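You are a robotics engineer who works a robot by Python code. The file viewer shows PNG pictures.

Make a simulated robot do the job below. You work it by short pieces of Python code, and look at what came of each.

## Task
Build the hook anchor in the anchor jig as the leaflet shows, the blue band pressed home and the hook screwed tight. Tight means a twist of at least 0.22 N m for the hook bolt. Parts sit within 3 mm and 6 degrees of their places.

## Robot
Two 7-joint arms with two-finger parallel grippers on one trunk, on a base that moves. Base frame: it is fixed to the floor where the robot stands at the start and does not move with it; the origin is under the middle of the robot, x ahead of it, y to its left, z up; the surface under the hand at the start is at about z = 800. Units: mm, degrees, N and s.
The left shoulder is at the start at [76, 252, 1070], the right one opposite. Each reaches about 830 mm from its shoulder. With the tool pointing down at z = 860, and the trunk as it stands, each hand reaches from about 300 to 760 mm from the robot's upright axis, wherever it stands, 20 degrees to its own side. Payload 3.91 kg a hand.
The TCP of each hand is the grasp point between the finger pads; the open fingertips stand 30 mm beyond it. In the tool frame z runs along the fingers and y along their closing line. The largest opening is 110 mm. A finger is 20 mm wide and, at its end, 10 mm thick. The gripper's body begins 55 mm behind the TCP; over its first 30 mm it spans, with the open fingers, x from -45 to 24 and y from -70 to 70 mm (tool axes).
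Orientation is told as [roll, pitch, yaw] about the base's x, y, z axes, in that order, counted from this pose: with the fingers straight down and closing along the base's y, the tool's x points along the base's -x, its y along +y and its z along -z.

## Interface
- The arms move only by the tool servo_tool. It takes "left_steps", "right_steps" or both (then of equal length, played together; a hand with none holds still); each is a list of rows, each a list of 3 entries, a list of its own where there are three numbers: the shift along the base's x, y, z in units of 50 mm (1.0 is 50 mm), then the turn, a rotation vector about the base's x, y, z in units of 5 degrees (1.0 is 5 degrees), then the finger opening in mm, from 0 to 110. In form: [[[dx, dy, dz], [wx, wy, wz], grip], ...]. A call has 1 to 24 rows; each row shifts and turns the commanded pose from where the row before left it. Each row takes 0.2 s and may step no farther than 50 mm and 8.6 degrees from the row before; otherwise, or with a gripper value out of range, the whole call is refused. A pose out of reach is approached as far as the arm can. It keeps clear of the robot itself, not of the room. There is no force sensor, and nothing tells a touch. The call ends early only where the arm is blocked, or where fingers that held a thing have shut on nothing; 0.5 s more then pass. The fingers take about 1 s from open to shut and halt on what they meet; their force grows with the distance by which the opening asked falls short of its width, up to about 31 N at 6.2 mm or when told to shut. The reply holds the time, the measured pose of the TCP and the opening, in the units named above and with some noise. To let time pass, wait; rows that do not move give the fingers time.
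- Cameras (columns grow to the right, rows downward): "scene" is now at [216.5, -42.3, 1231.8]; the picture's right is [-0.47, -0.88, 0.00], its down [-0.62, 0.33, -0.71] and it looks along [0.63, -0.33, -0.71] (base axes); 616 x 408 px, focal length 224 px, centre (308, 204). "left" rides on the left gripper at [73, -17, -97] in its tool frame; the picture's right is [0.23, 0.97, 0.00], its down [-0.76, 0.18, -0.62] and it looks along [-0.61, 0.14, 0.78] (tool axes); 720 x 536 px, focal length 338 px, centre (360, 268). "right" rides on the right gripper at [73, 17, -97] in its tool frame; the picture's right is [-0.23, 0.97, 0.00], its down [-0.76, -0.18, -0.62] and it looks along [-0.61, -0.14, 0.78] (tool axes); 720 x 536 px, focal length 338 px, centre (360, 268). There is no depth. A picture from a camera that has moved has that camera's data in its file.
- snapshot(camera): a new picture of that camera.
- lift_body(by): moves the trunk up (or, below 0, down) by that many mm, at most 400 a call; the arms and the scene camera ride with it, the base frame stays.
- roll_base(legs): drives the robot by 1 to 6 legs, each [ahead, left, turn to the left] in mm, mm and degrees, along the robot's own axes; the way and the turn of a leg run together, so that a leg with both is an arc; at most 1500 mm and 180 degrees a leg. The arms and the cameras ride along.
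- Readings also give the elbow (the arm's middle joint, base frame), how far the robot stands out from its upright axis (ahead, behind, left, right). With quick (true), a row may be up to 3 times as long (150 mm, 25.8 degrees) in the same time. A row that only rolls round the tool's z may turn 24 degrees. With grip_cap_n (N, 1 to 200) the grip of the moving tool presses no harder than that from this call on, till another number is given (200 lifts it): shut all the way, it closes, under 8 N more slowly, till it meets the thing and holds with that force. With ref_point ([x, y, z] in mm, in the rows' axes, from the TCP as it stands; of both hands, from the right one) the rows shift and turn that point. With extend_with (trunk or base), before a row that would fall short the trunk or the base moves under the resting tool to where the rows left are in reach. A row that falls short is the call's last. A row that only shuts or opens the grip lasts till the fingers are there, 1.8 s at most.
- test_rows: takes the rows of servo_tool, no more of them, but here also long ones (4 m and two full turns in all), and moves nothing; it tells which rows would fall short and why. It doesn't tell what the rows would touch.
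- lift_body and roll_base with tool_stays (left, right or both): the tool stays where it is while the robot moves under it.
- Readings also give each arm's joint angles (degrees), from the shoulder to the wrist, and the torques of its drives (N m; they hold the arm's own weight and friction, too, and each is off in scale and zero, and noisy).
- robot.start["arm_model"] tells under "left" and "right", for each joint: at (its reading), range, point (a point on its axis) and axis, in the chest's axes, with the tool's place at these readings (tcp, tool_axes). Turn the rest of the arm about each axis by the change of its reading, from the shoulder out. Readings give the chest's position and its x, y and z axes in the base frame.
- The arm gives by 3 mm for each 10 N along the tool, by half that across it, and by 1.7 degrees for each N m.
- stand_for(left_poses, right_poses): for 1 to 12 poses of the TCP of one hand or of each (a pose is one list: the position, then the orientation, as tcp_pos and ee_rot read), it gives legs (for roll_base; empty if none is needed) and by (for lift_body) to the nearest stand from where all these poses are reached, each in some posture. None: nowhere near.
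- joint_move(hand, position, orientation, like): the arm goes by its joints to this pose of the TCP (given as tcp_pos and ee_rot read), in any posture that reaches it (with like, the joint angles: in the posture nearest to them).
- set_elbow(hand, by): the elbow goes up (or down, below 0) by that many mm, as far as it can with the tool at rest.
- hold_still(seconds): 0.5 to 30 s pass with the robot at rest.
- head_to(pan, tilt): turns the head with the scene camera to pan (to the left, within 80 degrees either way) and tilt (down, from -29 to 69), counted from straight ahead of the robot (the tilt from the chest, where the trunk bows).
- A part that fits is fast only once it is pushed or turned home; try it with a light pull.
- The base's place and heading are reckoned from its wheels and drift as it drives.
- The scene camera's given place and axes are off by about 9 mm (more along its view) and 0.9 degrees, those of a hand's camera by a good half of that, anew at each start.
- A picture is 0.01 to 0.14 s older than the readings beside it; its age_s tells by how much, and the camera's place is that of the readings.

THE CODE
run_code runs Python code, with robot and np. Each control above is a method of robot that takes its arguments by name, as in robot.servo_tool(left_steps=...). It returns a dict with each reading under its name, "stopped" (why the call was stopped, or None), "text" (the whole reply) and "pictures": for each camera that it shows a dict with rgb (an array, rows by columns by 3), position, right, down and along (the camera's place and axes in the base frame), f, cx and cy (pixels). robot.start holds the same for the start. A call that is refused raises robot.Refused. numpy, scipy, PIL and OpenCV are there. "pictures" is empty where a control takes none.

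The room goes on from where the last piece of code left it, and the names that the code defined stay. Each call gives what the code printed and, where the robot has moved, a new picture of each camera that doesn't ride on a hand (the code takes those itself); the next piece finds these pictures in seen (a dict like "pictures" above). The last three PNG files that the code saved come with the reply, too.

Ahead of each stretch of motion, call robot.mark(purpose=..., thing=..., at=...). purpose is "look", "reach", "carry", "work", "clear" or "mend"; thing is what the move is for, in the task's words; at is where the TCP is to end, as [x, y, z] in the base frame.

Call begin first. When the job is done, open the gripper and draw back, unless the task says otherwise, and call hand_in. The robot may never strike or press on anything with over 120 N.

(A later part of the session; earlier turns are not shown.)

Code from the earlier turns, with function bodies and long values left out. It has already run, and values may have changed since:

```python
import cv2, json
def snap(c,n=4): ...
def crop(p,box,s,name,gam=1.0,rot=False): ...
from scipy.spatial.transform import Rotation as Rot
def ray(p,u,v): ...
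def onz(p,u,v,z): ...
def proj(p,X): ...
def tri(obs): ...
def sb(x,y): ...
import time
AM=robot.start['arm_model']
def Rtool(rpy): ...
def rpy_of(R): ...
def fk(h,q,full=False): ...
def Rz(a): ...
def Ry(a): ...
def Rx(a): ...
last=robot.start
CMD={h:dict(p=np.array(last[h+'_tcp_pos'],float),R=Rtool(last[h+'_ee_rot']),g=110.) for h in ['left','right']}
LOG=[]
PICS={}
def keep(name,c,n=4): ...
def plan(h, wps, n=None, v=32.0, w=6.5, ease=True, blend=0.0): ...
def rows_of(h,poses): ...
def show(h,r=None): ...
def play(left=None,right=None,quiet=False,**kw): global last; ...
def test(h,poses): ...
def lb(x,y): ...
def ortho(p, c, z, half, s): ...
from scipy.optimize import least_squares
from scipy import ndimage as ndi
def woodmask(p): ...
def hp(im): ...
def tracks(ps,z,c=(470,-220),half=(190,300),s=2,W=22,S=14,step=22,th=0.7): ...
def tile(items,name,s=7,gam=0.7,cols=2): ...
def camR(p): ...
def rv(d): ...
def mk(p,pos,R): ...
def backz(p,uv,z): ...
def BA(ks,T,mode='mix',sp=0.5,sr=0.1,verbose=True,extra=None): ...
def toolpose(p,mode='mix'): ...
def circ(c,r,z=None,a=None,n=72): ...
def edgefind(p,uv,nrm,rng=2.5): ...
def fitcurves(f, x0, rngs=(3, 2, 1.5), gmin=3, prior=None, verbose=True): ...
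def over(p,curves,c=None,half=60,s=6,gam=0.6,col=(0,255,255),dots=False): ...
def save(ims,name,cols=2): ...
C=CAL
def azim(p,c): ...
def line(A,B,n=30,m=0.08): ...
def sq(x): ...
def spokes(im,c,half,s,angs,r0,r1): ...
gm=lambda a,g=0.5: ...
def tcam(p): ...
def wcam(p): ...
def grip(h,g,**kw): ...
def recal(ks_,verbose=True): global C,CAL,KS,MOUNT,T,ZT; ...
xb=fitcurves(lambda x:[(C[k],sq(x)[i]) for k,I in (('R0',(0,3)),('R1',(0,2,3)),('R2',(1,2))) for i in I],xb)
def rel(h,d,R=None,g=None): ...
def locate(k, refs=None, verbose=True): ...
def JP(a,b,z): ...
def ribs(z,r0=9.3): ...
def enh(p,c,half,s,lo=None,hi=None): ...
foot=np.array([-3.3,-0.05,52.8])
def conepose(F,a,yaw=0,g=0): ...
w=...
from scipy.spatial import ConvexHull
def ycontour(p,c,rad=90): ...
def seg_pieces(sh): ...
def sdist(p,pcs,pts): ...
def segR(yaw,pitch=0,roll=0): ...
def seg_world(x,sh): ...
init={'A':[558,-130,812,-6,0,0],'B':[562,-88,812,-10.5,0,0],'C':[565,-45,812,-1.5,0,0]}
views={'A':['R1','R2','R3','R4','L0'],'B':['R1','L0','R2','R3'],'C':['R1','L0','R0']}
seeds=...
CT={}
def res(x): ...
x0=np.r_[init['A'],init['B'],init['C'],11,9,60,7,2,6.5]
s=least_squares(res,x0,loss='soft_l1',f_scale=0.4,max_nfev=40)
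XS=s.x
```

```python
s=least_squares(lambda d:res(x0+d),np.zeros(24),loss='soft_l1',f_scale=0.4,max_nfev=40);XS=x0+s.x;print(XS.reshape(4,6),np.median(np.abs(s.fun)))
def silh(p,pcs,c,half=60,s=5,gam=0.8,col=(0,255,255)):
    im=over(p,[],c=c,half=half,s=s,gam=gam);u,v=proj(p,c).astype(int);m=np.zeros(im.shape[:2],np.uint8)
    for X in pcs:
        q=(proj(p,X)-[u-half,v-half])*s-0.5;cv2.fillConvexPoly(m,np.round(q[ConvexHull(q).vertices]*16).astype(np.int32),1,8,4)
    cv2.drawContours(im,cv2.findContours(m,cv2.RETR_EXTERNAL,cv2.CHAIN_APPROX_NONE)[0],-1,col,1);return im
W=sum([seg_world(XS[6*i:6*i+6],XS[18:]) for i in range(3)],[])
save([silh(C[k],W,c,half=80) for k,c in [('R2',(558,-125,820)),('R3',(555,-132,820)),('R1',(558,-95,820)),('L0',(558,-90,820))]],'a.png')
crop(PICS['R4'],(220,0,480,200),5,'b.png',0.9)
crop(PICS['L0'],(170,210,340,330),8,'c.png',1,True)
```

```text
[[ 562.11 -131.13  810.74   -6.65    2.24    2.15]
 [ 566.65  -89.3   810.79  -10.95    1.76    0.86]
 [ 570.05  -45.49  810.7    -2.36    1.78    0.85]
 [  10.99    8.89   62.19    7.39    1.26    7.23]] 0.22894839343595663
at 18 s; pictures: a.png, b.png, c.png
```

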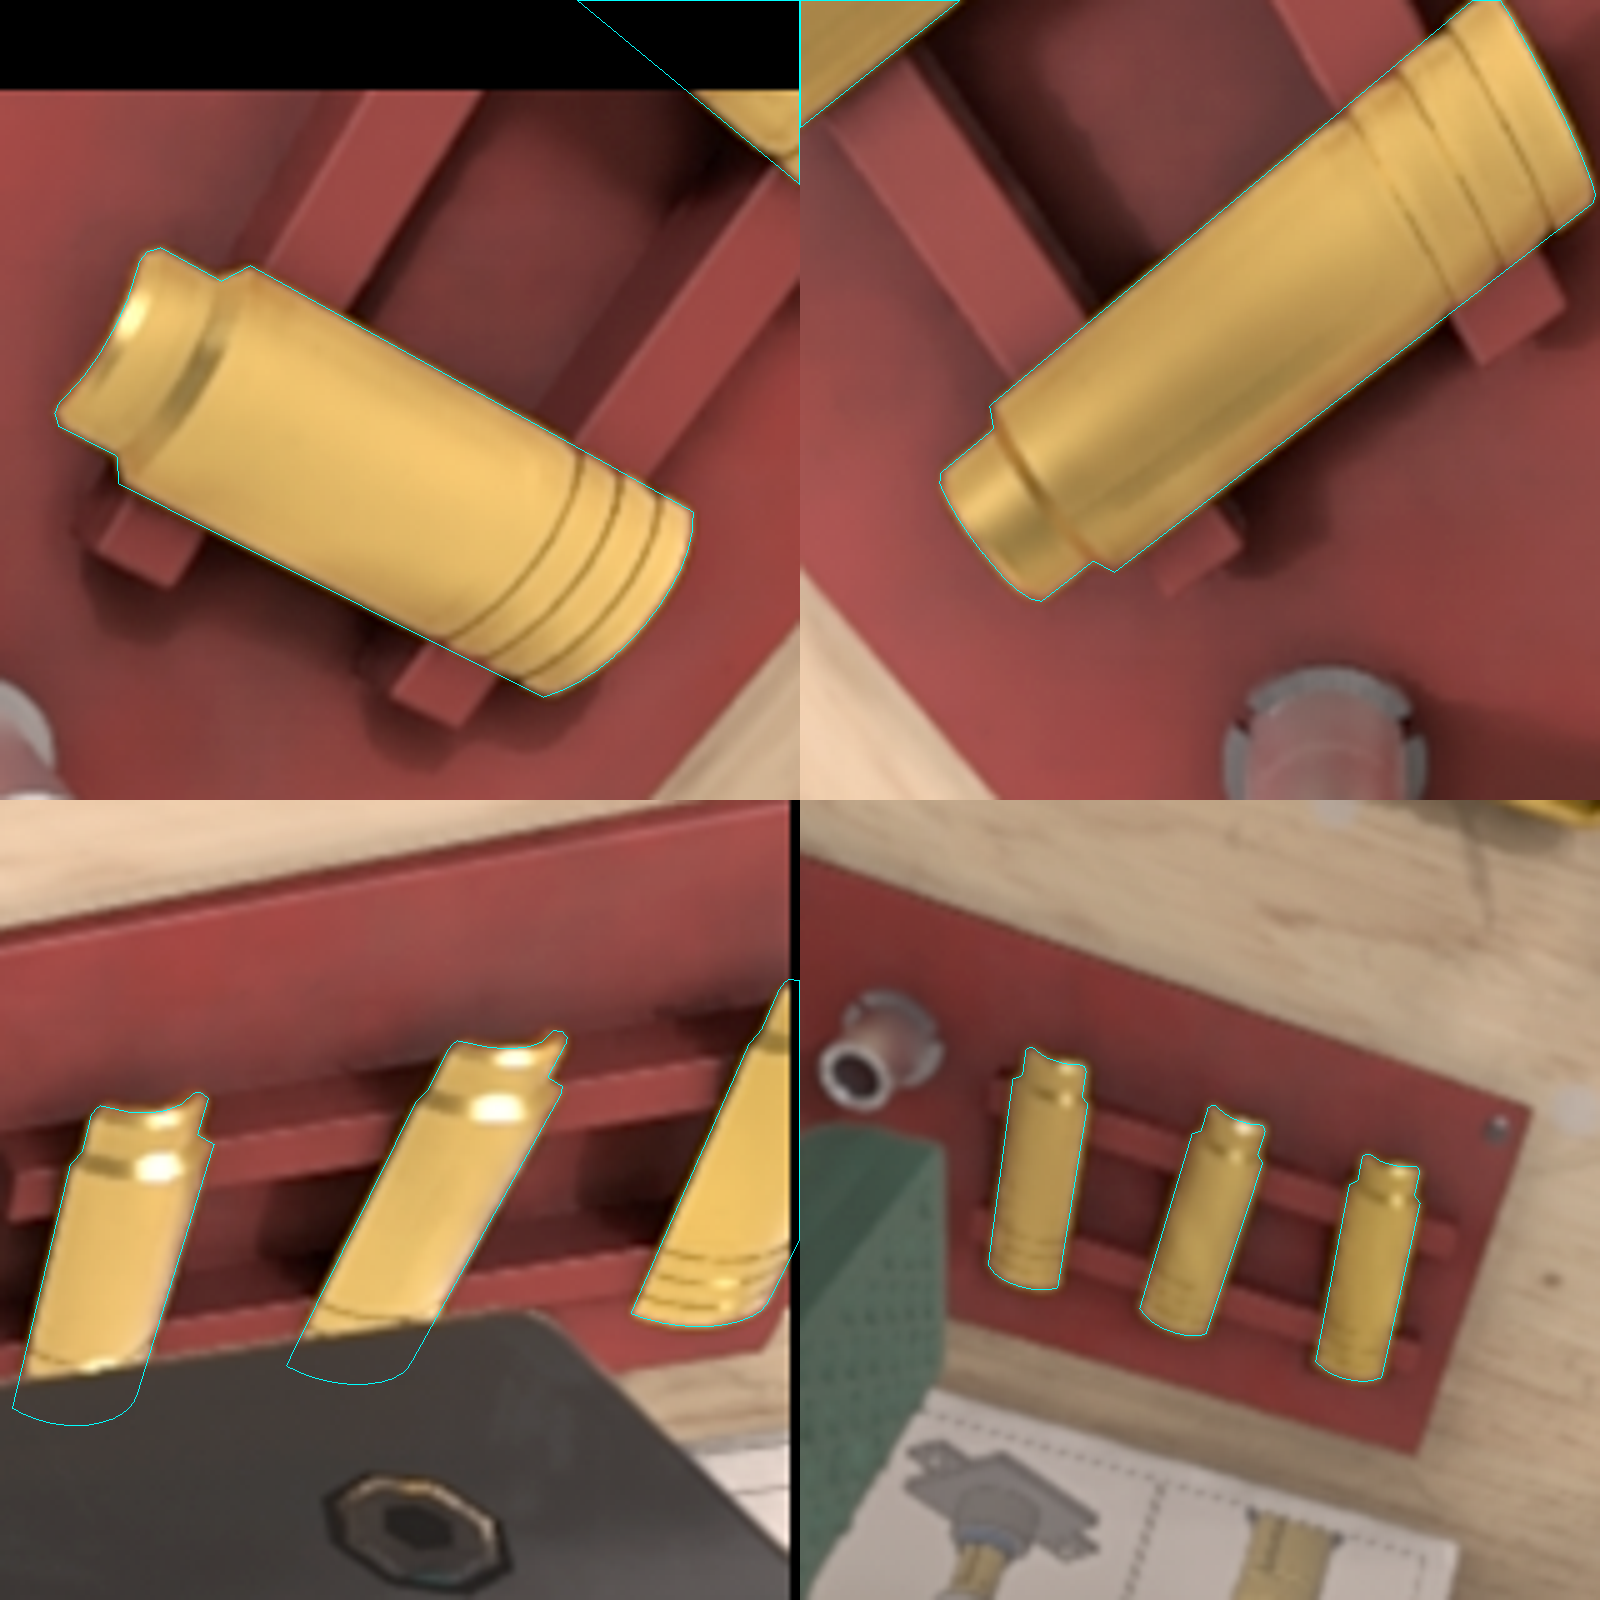

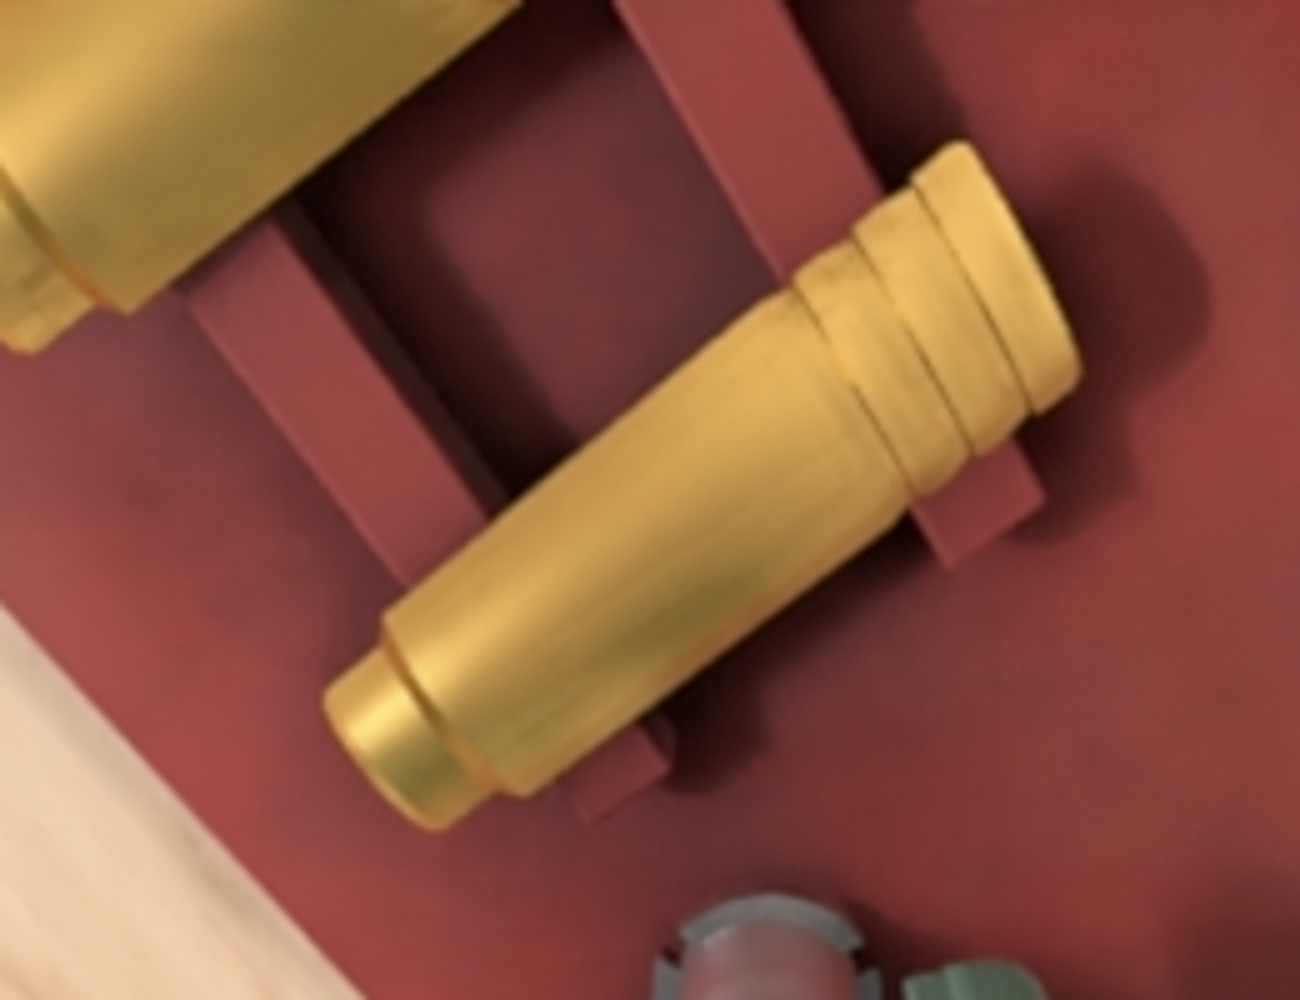

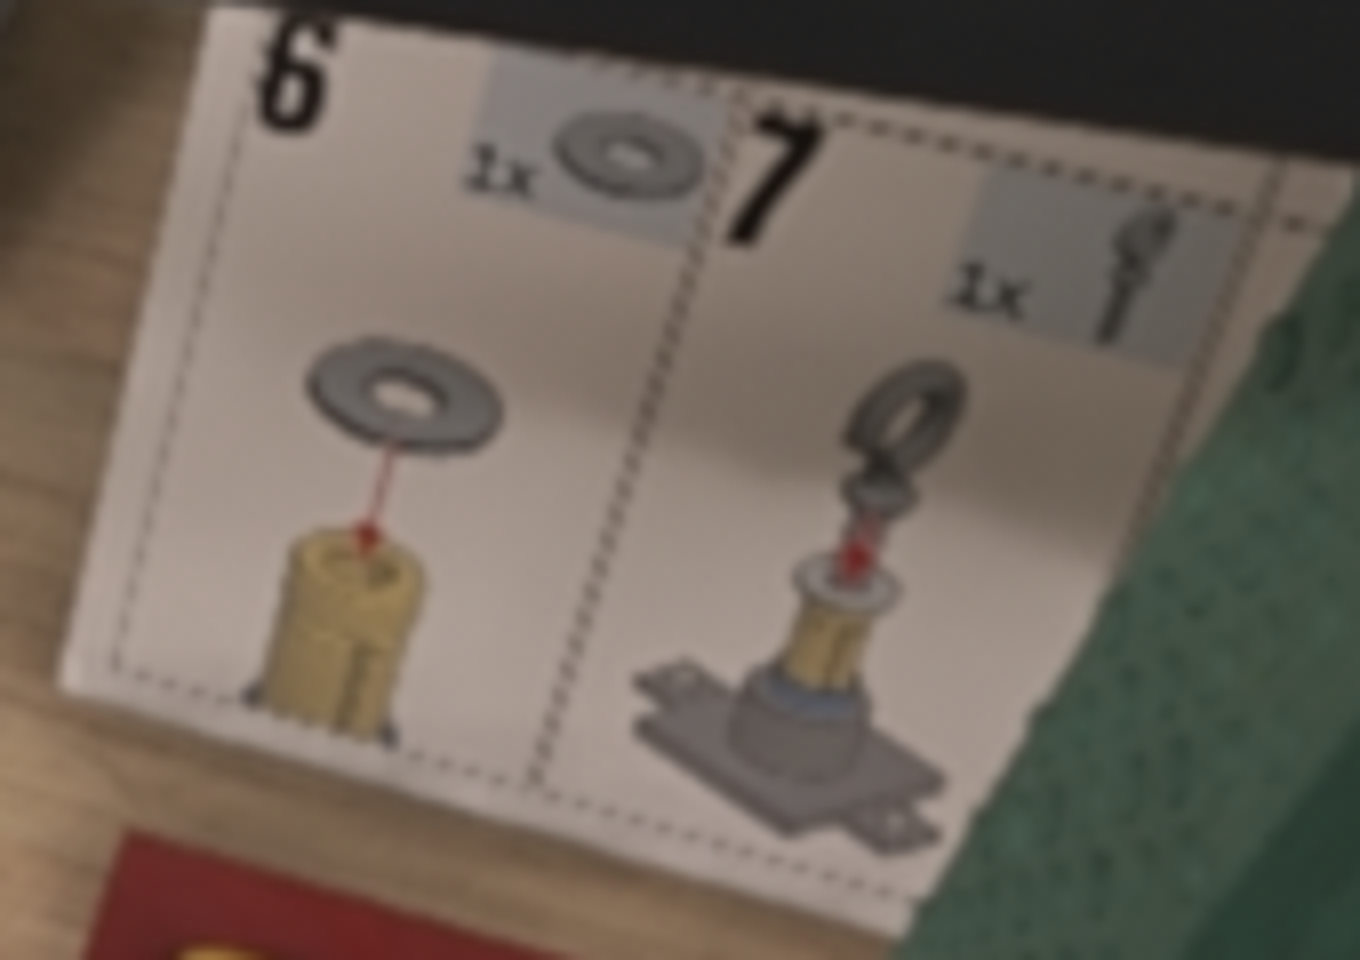

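```python
SH=XS[18:].copy()
def RTS(th):
    # tool axes in the segment frame (e,t,s)
    a=np.radians(th);z=np.array([-np.cos(a),0,-np.sin(a)]);x=np.array([np.sin(a),0,-np.cos(a)]);return np.stack([x,np.cross(z,x),z],1)
def tool_in_seg(th,e=1.6,s=53.0):
    R=RTS(th);return np.array([e,0,s])-R@[-10,0,30],R
def pick_pose(x,th,**k):
    Rs=segR(x[3],1.8,0);o=x[:3]-Rs@[0,0,30];t,R=tool_in_seg(th,**k);return o+Rs@t,Rs@R
def place_pose(az,z,th,**k):
    Rs=Rz(az);t,R=tool_in_seg(th,**k);return np.r_[xb[:2],z]+Rs@t,Rs@R
def ik_all(h,pos,R,n=40,seed=0):
    rng=np.random.default_rng(seed);lim=np.array(AM[h]['range']);out=[]
    def f(q):
        p,Rt=fk(h,q);return np.r_[(p-pos)/3,np.degrees(Rot.from_matrix(Rt@R.T).as_rotvec()),0.02*((q-lim.mean(1))/(np.ptp(lim,axis=1)/2))**3]
    for i in range(n):
        s=least_squares(f,rng.uniform(lim[:,0],lim[:,1]),bounds=(lim[:,0],lim[:,1]),max_nfev=40)
        if np.abs(s.fun[:6]).max()<0.1: out.append(s.x)
    return out
def long_row(h,poses):
    return robot.test_rows(**{h+'_steps':rows_of(h,poses)})['text']
def pl(pose): return [float(v) for v in np.r_[pose[0],rpy_of(pose[1])]]
th=48
picks=[pick_pose(XS[6*i:6*i+6],th) for i in range(3)]
AZ=[53.3,173.3,-66.7]
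for h in ['right','left']:
    for nm,po in [('pick%d'%i,picks[i]) for i in (0,2)]+[('place%.0f'%a,place_pose(a,815,th)) for a in AZ]:
        print(h,nm,np.round(pl(po)),robot.stand_for(**{h+'_poses':[pl(po)]})['text'])
allp=[pl(x) for x in picks]+[pl(place_pose(a,z,th)) for a in AZ for z in (815,850)]
print(robot.stand_for(right_poses=allp)['text']);print(robot.stand_for(left_poses=allp)['text'])
```

```text
right pick0 [ 525. -127.  841.    0.   46.  173.] legs: []
by: 0.0
right pick2 [532. -44. 841.   0.  46. 178.] legs: []
by: 0.0
right place53 [ 398. -213.  884.    0.  -42. -127.] legs: []
by: 0.0
right place173 [ 351. -233.  884.   -0.  -42.   -7.] legs: [[-75.0, 0.0, 0.0]]
by: 100.0
right place-67 [ 392. -263.  884.    0.  -42.  113.] legs: []
by: 0.0
left pick0 [ 525. -127.  841.    0.   46.  173.] legs: []
by: 0.0
left pick2 [532. -44. 841.   0.  46. 178.] legs: []
by: 0.0
left place53 [ 398. -213.  884.    0.  -42. -127.] legs: [[0.0, -75.0, 0.0]]
by: 0.0
left place173 [ 351. -233.  884.   -0.  -42.   -7.] legs: [[0.0, 0.0, -15.0]]
by: 0.0
left place-67 [ 392. -263.  884.    0.  -42.  113.] legs: [[75.0, -225.0, 0.0]]
by: 0.0
legs: [[0.0, 0.0, -15.0]]
by: 100.0
legs: [[75.0, -225.0, 0.0]]
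by: 100.0
at 18 s; pictures: scene
```

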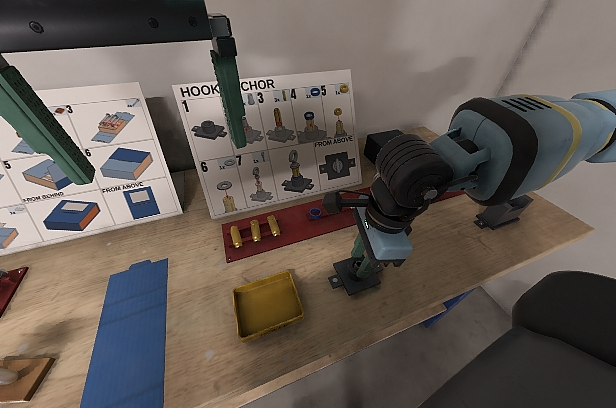

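```python
CP=np.array(last['chest position']);CA=np.array(last['chest axes']).T
_AM={h:(np.array(AM[h]['point']),np.array([np.array(a)/np.linalg.norm(a) for a in AM[h]['axis']]),np.array(AM[h]['at']),np.array(AM[h]['range'])) for h in AM}
def fk(h,q,full=False):
    Pn,An,at,_=_AM[h];Ri=Rot.from_rotvec(An*np.radians(np.array(q)-at)[:,None]).as_matrix();R=np.eye(3);t=np.zeros(3);pts=np.zeros((7,3));axs=np.zeros((7,3))
    for i in range(7):
        pts[i]=R@Pn[i]+t;axs[i]=R@An[i];t=R@(Pn[i]-Ri[i]@Pn[i])+t;R=R@Ri[i]
    pos=CP+CA@(R@np.array(AM[h]['tcp'])+t);Rt=CA@R@np.array(AM[h]['tool_axes']).T
    return (pos,Rt,pts@CA.T+CP,axs@CA.T) if full else (pos,Rt)
def jac(h,q):
    pos,Rt,pts,axs=fk(h,q,True);return pos,Rt,np.vstack([np.cross(axs,pos-pts).T/200,axs.T])
def ik(h,pos,R,q,it=60,cen=0.0):
    q=np.array(q,float);lim=_AM[h][3]
    for i in range(it):
        p,Rt,J=jac(h,q);e=np.r_[(pos-p)/200,Rot.from_matrix(R@Rt.T).as_rotvec()]
        if np.abs(e).max()<1e-3 and (cen==0 or i>it//2): break
        e*=min(1,0.4/np.linalg.norm(e));u=(q-lim.mean(1))/(np.ptp(lim,axis=1)/2);free=np.ones(7)
        for k in range(3):
            Jf=J*free;Ji=Jf.T@np.linalg.inv(Jf@Jf.T+1e-3*np.eye(6));dq=Ji@e+(np.diag(free)-Ji@Jf)@(-u**7*cen*(i<it//2))
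            bad=((q<=lim[:,0])&(dq<0))|((q>=lim[:,1])&(dq>0))
            if not bad.any(): break
            free[bad]=0
        q=np.clip(q+np.degrees(dq),lim[:,0],lim[:,1])
    p,Rt=fk(h,q);return q,max(np.linalg.norm(p-pos),np.degrees(Rot.from_matrix(R@Rt.T).magnitude()))
def fam(h,pose,n=25):
    rng=np.random.default_rng(1);lim=_AM[h][3];out=[]
    for i in range(n):
        q,e=ik(h,*pose,rng.uniform(lim[:,0],lim[:,1]),120,0.3)
        if e<0.5 and not any(np.abs(q-o).max()<25 for o in out): out.append(q)
    for q in out: print('     ',q.round(),'margin',np.min(np.r_[q-lim[:,0],lim[:,1]-q]).round(),'elbow',fk(h,q,True)[2][3].round())
for dx in (0,130):
    for nm,po in [('pick%d'%i,picks[i]) for i in (0,2)]+[('place%.0f'%a,place_pose(a,825,th)) for a in AZ]:
        po=(po[0]+[dx,0,0],po[1]);print(dx,nm,robot.stand_for(right_poses=[pl(po)])['text'].replace('\n',' '));fam('right',po)
for dx in (0,60,130):
    po=place_pose(173.3,825,th);po=(po[0]+[dx,0,0],po[1]);print('left',dx,robot.stand_for(left_poses=[pl(po)])['text'].replace('\n',' '));fam('left',po)
```

```text
0 pick0 legs: [] by: 0.0
      [-60. 147.  74. 124.  34. -87. -74.] margin 0.0 elbow [ 371. -410. 1049.]
      [ 117.   34. -102.  124.   32.  -89.  -77.] margin 20.0 elbow [ 368. -413. 1033.]
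      [ -60.  147.   74.  124. -146.   87.  106.] margin 0.0 elbow [ 371. -410. 1049.]
      [ 125.   32. -111.  124. -145.   85.  109.] margin 19.0 elbow [ 375. -404. 1069.]
      [  77.   28.  -59.  124.   11. -103. -112.] margin 12.0 elbow [ 303. -385.  859.]
      [ 44. -15. -19. 124. 153.  94.  11.] margin 8.0 elbow [ 171. -159.  759.]
0 pick2 legs: [] by: 0.0
      [ 119.   20. -104.  115.   35.  -88.  -75.] margin 27.0 elbow [ 399. -339. 1041.]
      [ 127.   18. -112.  115. -140.   83.  111.] margin 24.0 elbow [ 402. -327. 1082.]
      [  79.   15.  -62.  115.    7. -103. -114.] margin 12.0 elbow [ 325. -313.  851.]
0 place53 legs: [] by: 0.0
      [ 138.   28. -115.  109.  114. -108. -158.] margin 7.0 elbow [ 375. -384. 1139.]
0 place173 legs: [[-75.0, 0.0, 0.0]] by: 100.0
0 place-67 legs: [] by: 0.0
      [ 89.  72. -58. 117. -58.  82. 107.] margin 27.0 elbow [ 193. -561. 1011.]
      [-11. 120.  24. 117. -30.  58.  81.] margin 27.0 elbow [ 217. -534. 1178.]
      [113.  74. -86. 117. 127. -75. -77.] margin 27.0 elbow [ 195. -565. 1051.]
      [155. -21. 135. 117.  65.  92.  -7.] margin 2.0 elbow [ 354. -150. 1222.]
      [ 153.  -23.  133.  117. -114.  -95.  172.] margin 0.0 elbow [ 356. -143. 1213.]
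      [113.  74. -85. 117. -53.  76. 103.] margin 27.0 elbow [ 195. -565. 1049.]
      [-32. 109.  54. 117. 136. -67. -85.] margin 27.0 elbow [ 202. -560. 1107.]
130 pick0 legs: [] by: 0.0
      [113.  28. -94.  96.  35. -74. -95.] margin 41.0 elbow [ 380. -383. 1018.]
      [ 123.   27. -107.   96. -140.   69.   93.] margin 24.0 elbow [ 387. -376. 1061.]
      [  90.   24.  -63.   96.   20.  -85. -115.] margin 30.0 elbow [ 352. -364.  912.]
      [ 62. -17.  -8.  96. 157.  83.  11.] margin 6.0 elbow [ 261. -151.  807.]
130 pick2 legs: [] by: 0.0
      [114.  16. -95.  87.  36. -73. -96.] margin 39.0 elbow [ 401. -317. 1017.]
      [ 124.   14. -109.   87. -137.   66.   93.] margin 27.0 elbow [ 406. -307. 1066.]
      [  94.   13.  -68.   87.   19.  -83. -114.] margin 32.0 elbow [ 374. -303.  922.]
      [ 66. -19. -17.  87. 157.  81.  19.] margin 4.0 elbow [ 274. -136.  823.]
130 place53 legs: [[75.0, 0.0, 0.0]] by: 0.0
      [ 145.    9. -138.   74.  123. -101.  172.] margin 0.0 elbow [ 391. -285. 1176.]
130 place173 legs: [] by: 0.0
      [-31. 129.  53. 139.  45. -73. 105.] margin 5.0 elbow [ 289. -495. 1154.]
      [107.  57. -81. 139.  40. -91.  86.] margin 5.0 elbow [ 277. -516. 1019.]
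      [ -29.  130.   51.  139. -135.   72.  -74.] margin 5.0 elbow [ 290. -492. 1161.]
      [ 124.   57. -100.  139. -137.   85.  -87.] margin 5.0 elbow [ 282. -516. 1069.]
      [  50.   -9.   -4.  139.  -16. -115.   -2.] margin 0.0 elbow [ 208. -198.  764.]
130 place-67 legs: [] by: 0.0
      [109.  54. -76.  85. -56.  88.  97.] margin 27.0 elbow [ 290. -506. 1024.]
      [103.  53. -67.  85. 120. -91. -81.] margin 24.0 elbow [ 290. -503. 1006.]
      [-35. 131.  49.  85. -27.  71.  78.] margin 16.0 elbow [ 302. -488. 1139.]
      [145. -17. 132.  85.  71. 101.  13.] margin 6.0 elbow [ 384. -179. 1175.]
      [-47. 127.  68.  85. 141. -77. -94.] margin 19.0 elbow [ 296. -503. 1097.]
left 0 legs: [[0.0, 0.0, -15.0]] by: 0.0
left 60 legs: [[0.0, -75.0, 0.0]] by: 0.0
left 130 legs: [[0.0, -75.0, 0.0]] by: 0.0
at 18 s; pictures: scene
```

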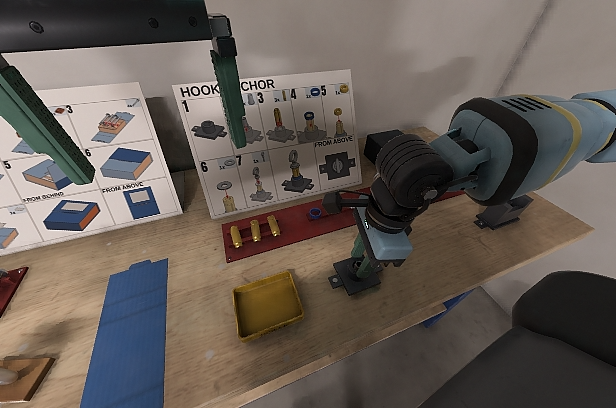

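```python
print('tray rim',tri([(C['R0'],1133/2,266/2),(C['R1'],1280/2,232/2),(C['L0'],537/2,124/2),(C['R3'],349/2,452/2)]))
def in_stand(po,st):
    R=Rz(-st[2]);return R@(po[0]-[st[0],st[1],0]),R@po[1]
def margin(h,q): lim=_AM[h][3];return np.min(np.r_[q-lim[:,0],lim[:,1]-q])
th=52
picks=[pick_pose(XS[6*i:6*i+6],th) for i in range(3)]
need=[(picks[2],[-50,140,70,115,-140,85,100]),(place_pose(53.3,845,th),[-35,140,60,105,-66,105,20]),(place_pose(173.3,830,th),[-29,130,51,139,-135,72,-74]),(place_pose(-66.7,830,th),[-20,120,35,110,-30,60,80])]
t0=time.time();out=[]
for bx in (-40,-80,-120):
    for by in (0,80,160):
        for hd in (-10,0,10,20):
            ms=[]
            for po,q0 in need:
                q,e=ik('right',*in_stand(po,(bx,by,hd)),q0,80,0.3);ms.append(margin('right',q) if e<0.5 else -e)
            out.append((min(ms),bx,by,hd,np.round(ms)))
for o in sorted(out,key=lambda o:-o[0])[:14]: print(o)
print(time.time()-t0)
needL=[(picks[1],[110,30,-90,110,-140,80,90]),(picks[2],[110,30,-90,110,-140,80,90]),(place_pose(53.3,845,th),[110,0,-70,70,-60,80,60]),(place_pose(173.3,830,th),[100,0,-90,100,-100,70,-90])]
for st in [(0,0,-20),(0,-100,0),(-30,-80,-15),(-50,-150,0)]:
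    print(st)
    for po,q0 in needL:
        q,e=ik('left',*in_stand(po,st),q0,120,0.3);print('   ',q.round(),round(e,1),margin('left',q).round(),robot.stand_for(left_poses=[pl(in_stand(po,st))])['text'].replace('\n',' '))
```

```text
tray rim (array([ 435.73, -113.32,  821.97]), [array([-0.4,  0.3]), array([-0.4, -0.9]), array([-0.6,  0.2]), array([-1.9, -0.7])])
(np.float64(4.243057866796079), -120, 160, 10, array([14., 12.,  4., 30.]))
(np.float64(3.0200681139853884), -80, 160, 0, array([ 6.,  6.,  3., 28.]))
(np.float64(2.448621893763317), -120, 160, 0, array([ 4.,  2., 10., 22.]))
(np.float64(0.8167633690649723), -120, 160, 20, array([10., 18.,  1., 12.]))
(np.float64(0.0), -40, 160, -10, array([ 0.,  0.,  3., 19.]))
(np.float64(-6.688419869450116), -120, 80, 10, array([ 6.,  7., -7., 36.]))
(np.float64(-7.201420013077056), -80, 160, 10, array([11., 14., -7., 21.]))
(np.float64(-7.56068126562797), -80, 80, 0, array([-2.,  0., -8., 26.]))
(np.float64(-9.798855505703745), -80, 160, -10, array([-10.,  -7.,  10.,  14.]))
(np.float64(-10.369218854977932), -120, 80, 0, array([-10.,  -1.,   5.,  21.]))
(np.float64(-11.716553695281616), -120, 0, 10, array([ -3.,   1., -12.,  31.]))
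(np.float64(-11.855294006166726), -40, 160, 0, array([  8.,   9., -12.,  34.]))
(np.float64(-14.511668449393278), -80, 160, 20, array([  7.,  19., -15.,  12.]))
(np.float64(-23.97442664965824), -120, 80, 20, array([ 15.,  15., -24.,  20.]))
2.3106932640075684
(0, 0, -20)
    [ 127.   24. -116.  122. -146.   88.  118.] 0.0 18.0 legs: [] by: 0.0
    [ 128.   27. -117.  125. -143.   93.  124.] 0.0 19.0 legs: [] by: 0.0
    [ 132.   20. -102.  101.  -60.   47.  142.] 0.0 30.0 legs: [] by: 0.0
    [ 139.  -12. -104.  105. -107.   93.  -49.] 0.0 11.0 legs: [] by: 0.0
(0, -100, 0)
    [ 124.   19. -112.  117. -150.   76.  104.] 0.0 14.0 legs: [] by: 0.0
    [ 126.   22. -114.  119. -149.   81.  110.] 0.0 15.0 legs: [] by: 0.0
    [125.  10. -94.  95. -59.  60. 130.] 0.0 33.0 legs: [] by: 0.0
    [ 138.  -15. -101.  113. -114.   91.  -56.] 0.0 8.0 legs: [] by: 0.0
(-30, -80, -15)
    [ 123.   36. -111.  124. -152.   82.  106.] 0.0 12.0 legs: [] by: 0.0
    [ 124.   38. -113.  126. -151.   87.  112.] 0.0 13.0 legs: [] by: 0.0
    [126.  28. -95. 103. -62.  57. 135.] 0.0 37.0 legs: [] by: 0.0
    [ 140.   -3. -105.  117. -111.   91.  -50.] 0.0 20.0 legs: [] by: 0.0
(-50, -150, 0)
    [ 119.   29. -106.  113. -152.   69.   92.] 0.0 12.0 legs: [] by: 0.0
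    [ 122.   31. -109.  114. -151.   73.   98.] 0.0 13.0 legs: [] by: 0.0
    [122.  16. -90.  91. -59.  68. 121.] 0.0 39.0 legs: [] by: 0.0
    [ 137.   -4. -103.  118. -117.   87.  -62.] 0.0 19.0 legs: [] by: 0.0
at 18 s; pictures: scene
```

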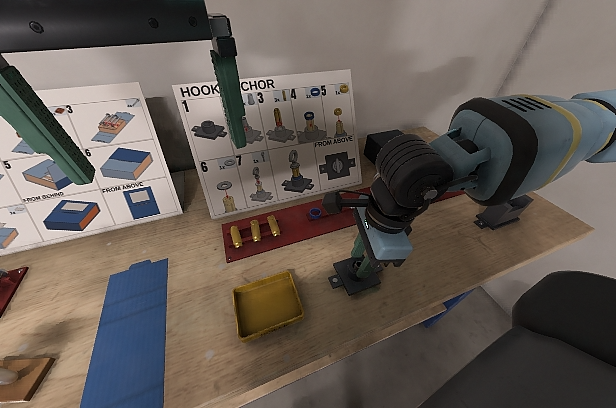

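```python
qn=np.array(last['right_joint angles'])
def jpath(qa,qb,n=11):
    pa,pb=fk('right',qa)[0],fk('right',qb)[0]
    for u in np.linspace(0,1,n):
        q=qa+(qb-qa)*u;p,R,pts,_=fk('right',q,True);d=(pb-pa)/np.linalg.norm(pb-pa);t=np.clip((p-pa)@d,0,np.linalg.norm(pb-pa))
        print(round(u,1),'tcp',p.round(),'dev',np.linalg.norm(p-pa-t*d).round(),'cam',(p+R@[75,12,-98]).round(),'elbow',pts[3].round(),'wrist',pts[5].round(),rpy_of(R).round())
qa,e=ik('right',CMD['right']['p']+[0,0,70],CMD['right']['R'],qn);print(qa,e)
qb,e=ik('right',picks[0][0]+[-25,0,60],picks[0][1],[125,32,-111,124,-145,85,109]);print(qb,e)
jpath(qa,qb)
print(long_row('right',[(CMD['right']['p']+[0,0,50],CMD['right']['R'],32),(picks[0][0]+[-25,0,60],picks[0][1],32),(picks[0][0],picks[0][1],32)]))
```

```text
[-29.09 115.88  69.37 135.66 -77.27  77.61  -0.34] 0.025453599593933344
[ 130.18   32.64 -107.54  132.43 -141.41   92.57  111.08] 0.06945680912660114
0.0 tcp [ 379. -241.  933.] dev 0.0 cam [ 412. -188. 1040.] elbow [ 231. -540. 1139.] wrist [ 370. -264. 1121.] [   0.    8. -111.]
0.1 tcp [ 391. -312.  931.] dev 73.0 cam [ 436. -268. 1037.] elbow [ 177. -563. 1140.] wrist [ 364. -318. 1119.] [   5.    7. -132.]
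0.2 tcp [ 391. -365.  920.] dev 126.0 cam [ 442. -339. 1030.] elbow [ 133. -578. 1115.] wrist [ 354. -363. 1106.] [   6.   10. -151.]
0.3 tcp [ 390. -389.  898.] dev 153.0 cam [ 441. -385. 1010.] elbow [ 108. -585. 1073.] wrist [ 346. -389. 1083.] [   3.   13. -167.]
0.4 tcp [ 397. -381.  871.] dev 155.0 cam [ 444. -398.  984.] elbow [ 109. -582. 1024.] wrist [ 348. -390. 1054.] [ -3.  15. 180.]
0.5 tcp [ 414. -346.  850.] dev 138.0 cam [ 456. -378.  962.] elbow [ 136. -570.  981.] wrist [ 360. -364. 1031.] [ -8.  16. 171.]
0.6 tcp [ 436. -291.  841.] dev 117.0 cam [ 472. -332.  953.] elbow [ 183. -549.  954.] wrist [ 374. -316. 1019.] [-11.  17. 167.]
0.7 tcp [ 455. -230.  846.] dev 86.0 cam [ 484. -271.  960.] elbow [ 241. -520.  953.] wrist [ 383. -254. 1020.] [-13.  20. 166.]
0.8 tcp [ 469. -176.  859.] dev 53.0 cam [ 486. -211.  977.] elbow [ 299. -486.  979.] wrist [ 379. -192. 1026.] [-11.  27. 167.]
0.9 tcp [ 481. -139.  877.] dev 27.0 cam [ 479. -163.  999.] elbow [ 345. -448. 1030.] wrist [ 366. -140. 1028.] [ -7.  37. 169.]
1.0 tcp [ 498. -127.  900.] dev 0.0 cam [ 469. -135. 1020.] elbow [ 371. -408. 1099.] wrist [ 353. -110. 1022.] [ -0.  50. 173.]
every row is in reach
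at 18 s; pictures: scene
```

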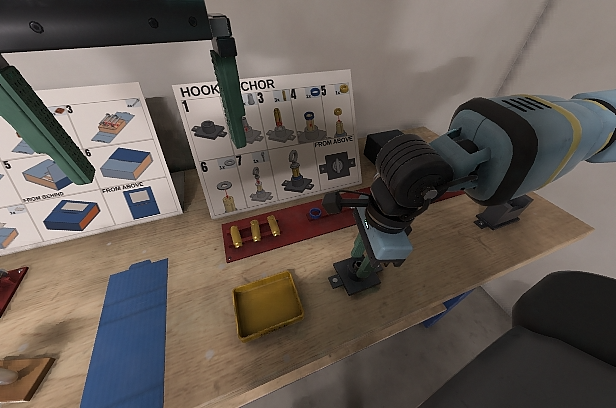

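```python
print('band',tri([(C['R0'],921/2,474/2),(C['R1'],884/2,640/2),(C['L0'],318/2,290/2)]))
print('cap',tri([(C['R0'],848/2,481/2),(C['R1'],758/2,662/2),(C['R2'],824/2,608/2),(C['L0'],226/2,261/2)]))
print('washer',tri([(C['R0'],771/2,483/2),(C['R1'],632/2,670/2),(C['L0'],130/2,224/2)]))
hk=onz(C['R0'],295+(1400-1115)/7,205+(980-715)/7,805.3);print('hook base',hk)
for uv in [(1118,560),(1130,400),(1115,645)]:
    o,d=ray(C['R0'],295+(1400-uv[0])/7,205+(980-uv[1])/7);t=((hk-o)[:2]@d[:2])/(d[:2]@d[:2]);print(o+t*d)
others=[[545,-233,850,0,0,-97],[514,-395,935,0,0,-97],[514,-395,1000,0,0,-97],[380,-236,1030,0,0,-97],[380,-236,865,0,0,-97]]
for t_ in (52,46):
    allp=[pl(picks[0]),pl(picks[2]),pl(place_pose(53.3,850,t_)),pl(place_pose(173.3,850,t_)),pl(place_pose(173.3,815,t_)),pl(place_pose(-66.7,850,t_))]+others
    print(t_,robot.stand_for(right_poses=allp)['text'])
    print(t_,robot.stand_for(right_poses=allp[:1]+allp[3:])['text'])
up=(CMD['right']['p']+[0,0,50],CMD['right']['R'],32)
for i in range(3): print(i,long_row('right',[up,(picks[i][0]+[-25,0,60],picks[i][1],32),(*picks[i],32)]))
print(long_row('right',[up,(*place_pose(53.3,850,52),32),(*place_pose(53.3,815,52),32)]))
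for z in (815,850): fam('right',place_pose(53.3,z,52))
```

```text
band (array([ 551.65, -235.78,  820.39]), [array([-0.2,  0.2]), array([0.2, 0.4]), array([ 0.3, -0.4])])
cap (array([ 546.02, -285.67,  820.83]), [array([-0.1,  0.2]), array([ 0.1, -0.2]), array([-0.1,  0.4]), array([ 0.3, -0.1])])
washer (array([ 539.07, -338.59,  815.41]), [array([0.1, 0. ]), array([-0.2, -0.1]), array([-0. ,  0.1])])
hook base [ 531.97 -410.88  805.3 ]
[ 532.86 -408.45  857.89]
[ 533.09 -407.79  903.96]
[ 532.49 -409.48  830.13]
52 legs: [[-75.0, -75.0, 0.0]]
by: 0.0
52 legs: [[0.0, -150.0, 0.0]]
by: 100.0
46 legs: [[0.0, -150.0, 0.0]]
by: 100.0
46 legs: [[0.0, -150.0, 0.0]]
by: 100.0
0 every row is in reach
1 right hand would fall short: row 2, 3 (row 2: joint 2 at its end (1 is at the shoulder); short by 33.0 mm and 14.0 degrees; another posture of the arm reaches the last pose; with extend_with the robot looks for a place from which the rows are in reach)
2 right hand would fall short: row 2, 3 (row 2: joint 2 at its end (1 is at the shoulder); short by 50.0 mm and 17.0 degrees; another posture of the arm reaches the last pose; with extend_with the robot looks for a place from which the rows are in reach)
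every row is in reach
      [ -53.  147.   78.  111.  107. -115. -154.] margin 0.0 elbow [ 371. -409. 1087.]
      [ 137.   30. -113.  111.  112. -106. -157.] margin 9.0 elbow [ 371. -397. 1132.]
      [-53. 147.  78. 111. -73. 115.  26.] margin 0.0 elbow [ 371. -409. 1087.]
      [-47. 147.  77. 111. -68. 115.  26.] margin 0.0 elbow [ 367. -409. 1118.]
      [ -46.  147.   77.  111.  112. -115. -154.] margin 0.0 elbow [ 367. -409. 1119.]
      [ 141.   31. -112.  111.  116. -109. -158.] margin 6.0 elbow [ 364. -399. 1153.]
at 18 s; pictures: scene
```

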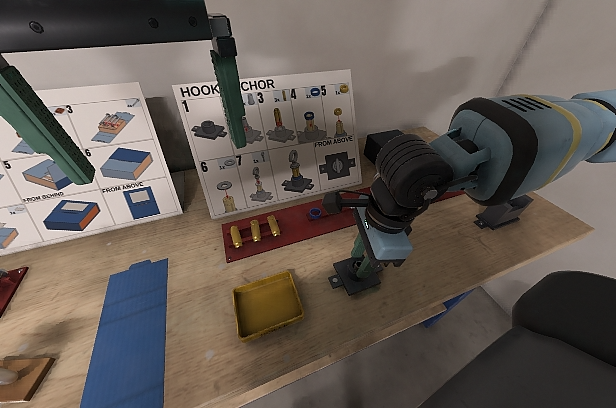

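```python
for z in (815,850):
  for dx in (0,20,40,60,80,100):
    po=place_pose(173.3,z,52);po=(po[0]+[dx,0,0],po[1])
    print(z,dx,(po[0]-po[1][:,2]*190).round(),robot.stand_for(right_poses=[pl(po)])['text'].replace('\n',' '),'|',long_row('right',[up,(*po,32)])[30:260])
```

```text
815 0 [ 236. -219. 1035.] legs: [[-75.0, -75.0, 0.0]] by: 0.0 | ow 2 (row 2: joint 4 at its end (1 is at the shoulder); short by 26.0 mm and 69.0 degrees; the last pose is in reach with the trunk moved by 150.0 mm; with extend_with the robot looks for a place from which the rows are in reach)
815 20 [ 256. -219. 1035.] legs: [[-75.0, 0.0, 0.0]] by: 0.0 | ow 2 (row 2: joint 4 at its end (1 is at the shoulder); short by 17.0 mm and 63.0 degrees; the last pose is in reach with the trunk moved by 150.0 mm; with extend_with the robot looks for a place from which the rows are in reach)
815 40 [ 276. -219. 1035.] legs: [] by: 100.0 | ow 2 (row 2: joint 4 at its end (1 is at the shoulder); short by 14.0 mm and 52.0 degrees; the last pose is in reach with the trunk moved by 100.0 mm; with extend_with the robot looks for a place from which the rows are in reach)
815 60 [ 296. -219. 1035.] legs: [] by: 100.0 | ow 2 (row 2: joint 4 at its end (1 is at the shoulder); short by 14.0 mm and 40.0 degrees; the last pose is in reach with the trunk moved by 100.0 mm; with extend_with the robot looks for a place from which the rows are in reach)
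815 80 [ 316. -219. 1035.] legs: [] by: 100.0 | ow 2 (row 2: joint 4 at its end (1 is at the shoulder); short by 9.0 mm and 20.0 degrees; the last pose is in reach with the trunk moved by 50.0 mm; with extend_with the robot looks for a place from which the rows are in reach)
815 100 [ 336. -219. 1035.] legs: [] by: 0.0 | 
850 0 [ 236. -219. 1070.] legs: [[-75.0, -75.0, 0.0]] by: 0.0 | ow 2 (row 2: joint 4 at its end (1 is at the shoulder); short by 19.0 mm and 69.0 degrees; the last pose is in reach with the trunk moved by 150.0 mm; with extend_with the robot looks for a place from which the rows are in reach)
850 20 [ 256. -219. 1070.] legs: [[-75.0, 0.0, 0.0]] by: 0.0 | ow 2 (row 2: joint 4 at its end (1 is at the shoulder); short by 8.0 mm and 60.0 degrees; the last pose is in reach with the trunk moved by 150.0 mm; with extend_with the robot looks for a place from which the rows are in reach)
850 40 [ 276. -219. 1070.] legs: [[-75.0, 0.0, 0.0]] by: 0.0 | ow 2 (row 2: joint 4 at its end (1 is at the shoulder); short by 6.0 mm and 52.0 degrees; the last pose is in reach with the trunk moved by 150.0 mm; with extend_with the robot looks for a place from which the rows are in reach)
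850 60 [ 296. -219. 1070.] legs: [] by: 100.0 | ow 2 (row 2: joint 4 at its end (1 is at the shoulder); short by 11.0 mm and 40.0 degrees; the last pose is in reach with the trunk moved by 100.0 mm; with extend_with the robot looks for a place from which the rows are in reach)
850 80 [ 316. -219. 1070.] legs: [] by: 100.0 | ow 2 (row 2: joint 4 at its end (1 is at the shoulder); short by 8.0 mm and 20.0 degrees; the last pose is in reach with the trunk moved by 50.0 mm; with extend_with the robot looks for a place from which the rows are in reach)
850 100 [ 336. -219. 1070.] legs: [] by: 0.0 |
at 18 s; pictures: scene
```

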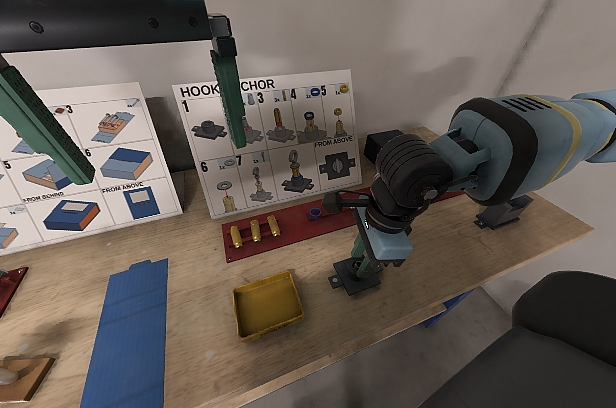

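```python
def sync(r,hands=('left','right')):
    global last,CP,CA
    last=r;CP=np.array(r['chest position']);CA=np.array(r['chest axes']).T
    for h in hands: CMD[h]=dict(p=np.array(r[h+'_tcp_pos'],float),R=Rtool(r[h+'_ee_rot']),g=CMD[h]['g'])
robot.mark(purpose='clear',thing='cone nut',at=[379,-240,1028])
r=robot.lift_body(by=165);print(r['text']);sync(r)
s_=keep('S13','scene',6)
crop(s_,(190,70,380,240),8,'a.png',0.8)
for nm,po in [('pick0',picks[0]),('pick2',picks[2])]+[('place%.0f'%a,place_pose(a,845,th)) for a in AZ]+[('band',(np.array([552,-236,845.]),Rtool([0,0,-120]))),('hook',(np.array([532,-410,980.]),Rtool([0,0,-97]))),('hookjig',(np.array([380,-236,1010.]),Rtool([0,0,-97])))]:
    print(nm);fam('right',po,12)
```

```text
t: 20.7
left_tcp_pos: [433.2, -15.5, 1298.5]
left_ee_rot: [0.0, 0.2, 0.0]
left_gripper_width: 110.0
left_joint angles: [118.8, 3.8, -70.4, 72.9, -77.7, 114.4, -105.1]
left_joint torques: [19.65, 2.36, 7.37, -1.0, 0.09, 0.08, 0.04]
left_elbow: [335.2, 247.2, 1357.0]
right_tcp_pos: [379.1, -241.6, 1025.6]
right_ee_rot: [0.0, 7.8, -111.1]
right_gripper_width: 32.4
right_joint angles: [-37.4, 136.6, 31.5, 124.0, -75.9, 45.3, -8.8]
right_joint torques: [13.88, 3.7, 6.67, -0.91, 0.04, -0.26, -0.04]
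right_elbow: [221.0, -468.0, 1392.4]
trunk travel left (down, up): [-498.0, 16.0]
robot x, y, heading: [0.7, -3.4, -0.0]
stands out: [479.0, 280.0, 319.0, 548.0]
chest position: [-3.1, -0.2, 1249.7]
chest axes: [[0.9812, 0.0001, -0.1931], [0.0, 1.0, 0.0002], [0.1931, -0.0002, 0.9812]]
head pan, tilt: [-27.9, 45.0]
pick0
      [ 55.  27. -79.  94.  -2. -71. -95.] margin 44.0 elbow [ 234. -376. 1024.]
      [  90.   19. -127.   94. -164.   67.  123.] margin 0.0 elbow [ 329. -338. 1163.]
      [ 19.  -6. -18.  94. 154.  57.  29.] margin 10.0 elbow [  88. -207.  922.]
pick2
      [ 59.  16. -83.  85.  -1. -71. -95.] margin 39.0 elbow [ 261. -313. 1027.]
      [  88.    8. -126.   85. -160.   66.  120.] margin 4.0 elbow [ 337. -274. 1154.]
      [ 24. -10. -27.  85. 150.  58.  36.] margin 13.0 elbow [ 113. -182.  934.]
place53
      [  99.   22. -119.   88.  -83.   97.   12.] margin 18.0 elbow [ 334. -353. 1219.]
place173
      [ 40.  55. -65. 138.  10. -87.  80.] margin 6.0 elbow [ 129. -509. 1064.]
      [ -66.  145.   29.  138. -163.   73.  -43.] margin 0.0 elbow [ 298. -429. 1283.]
      [-66. 145.  29. 138.  17. -73. 137.] margin 0.0 elbow [ 297. -429. 1283.]
      [ 63.  58. -92. 138.  13. -85.  94.] margin 6.0 elbow [ 176. -517. 1120.]
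      [  5.  26. -22. 138.  -2. -90.  39.] margin 6.0 elbow [  10. -389.  941.]
place-67
      [ 58.  58. -63.  96. -74.  77.  94.] margin 38.0 elbow [ 173. -519. 1119.]
      [ 64.  59. -71.  96. 109. -73. -87.] margin 42.0 elbow [ 179. -523. 1135.]
      [-60. 138.  25.  96. -17.  44.  59.] margin 6.0 elbow [ 266. -467. 1302.]
      [109. -19. 135.  96.  82.  86.  -4.] margin 4.0 elbow [ 337. -161. 1270.]
band
      [ 55.  16. -33.  64.  33. -96. 141.] margin 19.0 elbow [ 258. -329. 1027.]
      [  82.   29.  -94.   64. -100.   71.  -23.] margin 44.0 elbow [ 305. -386. 1142.]
      [102. -23. 139.  64.  63.  49. -90.] margin 0.0 elbow [ 331. -140. 1228.]
hook
      [-58. 138.  36.  75. 119. -59. 114.] margin 8.0 elbow [ 266. -464. 1316.]
      [ 91.  53. -87.  75.  85. -83. 119.] margin 32.0 elbow [ 239. -499. 1207.]
      [ 95.  53. -93.  75. -92.  81. -60.] margin 34.0 elbow [ 240. -499. 1219.]
      [-56. 139.  33.  75. -58.  57. -67.] margin 8.0 elbow [ 268. -459. 1322.]
      [ 109.  -15.  117.   75.   75.   68. -138.] margin 8.0 elbow [ 343. -190. 1277.]
      [105. -17. 110.  75. -99. -73.  41.] margin 6.0 elbow [ 343. -182. 1257.]
hookjig
      [-46. 138.  40. 121.  99. -56. 163.] margin 9.0 elbow [ 249. -459. 1369.]
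      [ 91.  55. -87. 121.  83. -89. 164.] margin 8.0 elbow [ 231. -506. 1211.]
      [ 98.  54. -95. 121. -95.  84. -16.] margin 23.0 elbow [ 234. -506. 1233.]
      [-48. 137.  43. 121. -82.  58. -17.] margin 10.0 elbow [ 248. -465. 1359.]
at 21 s; pictures: scene, a.png
```

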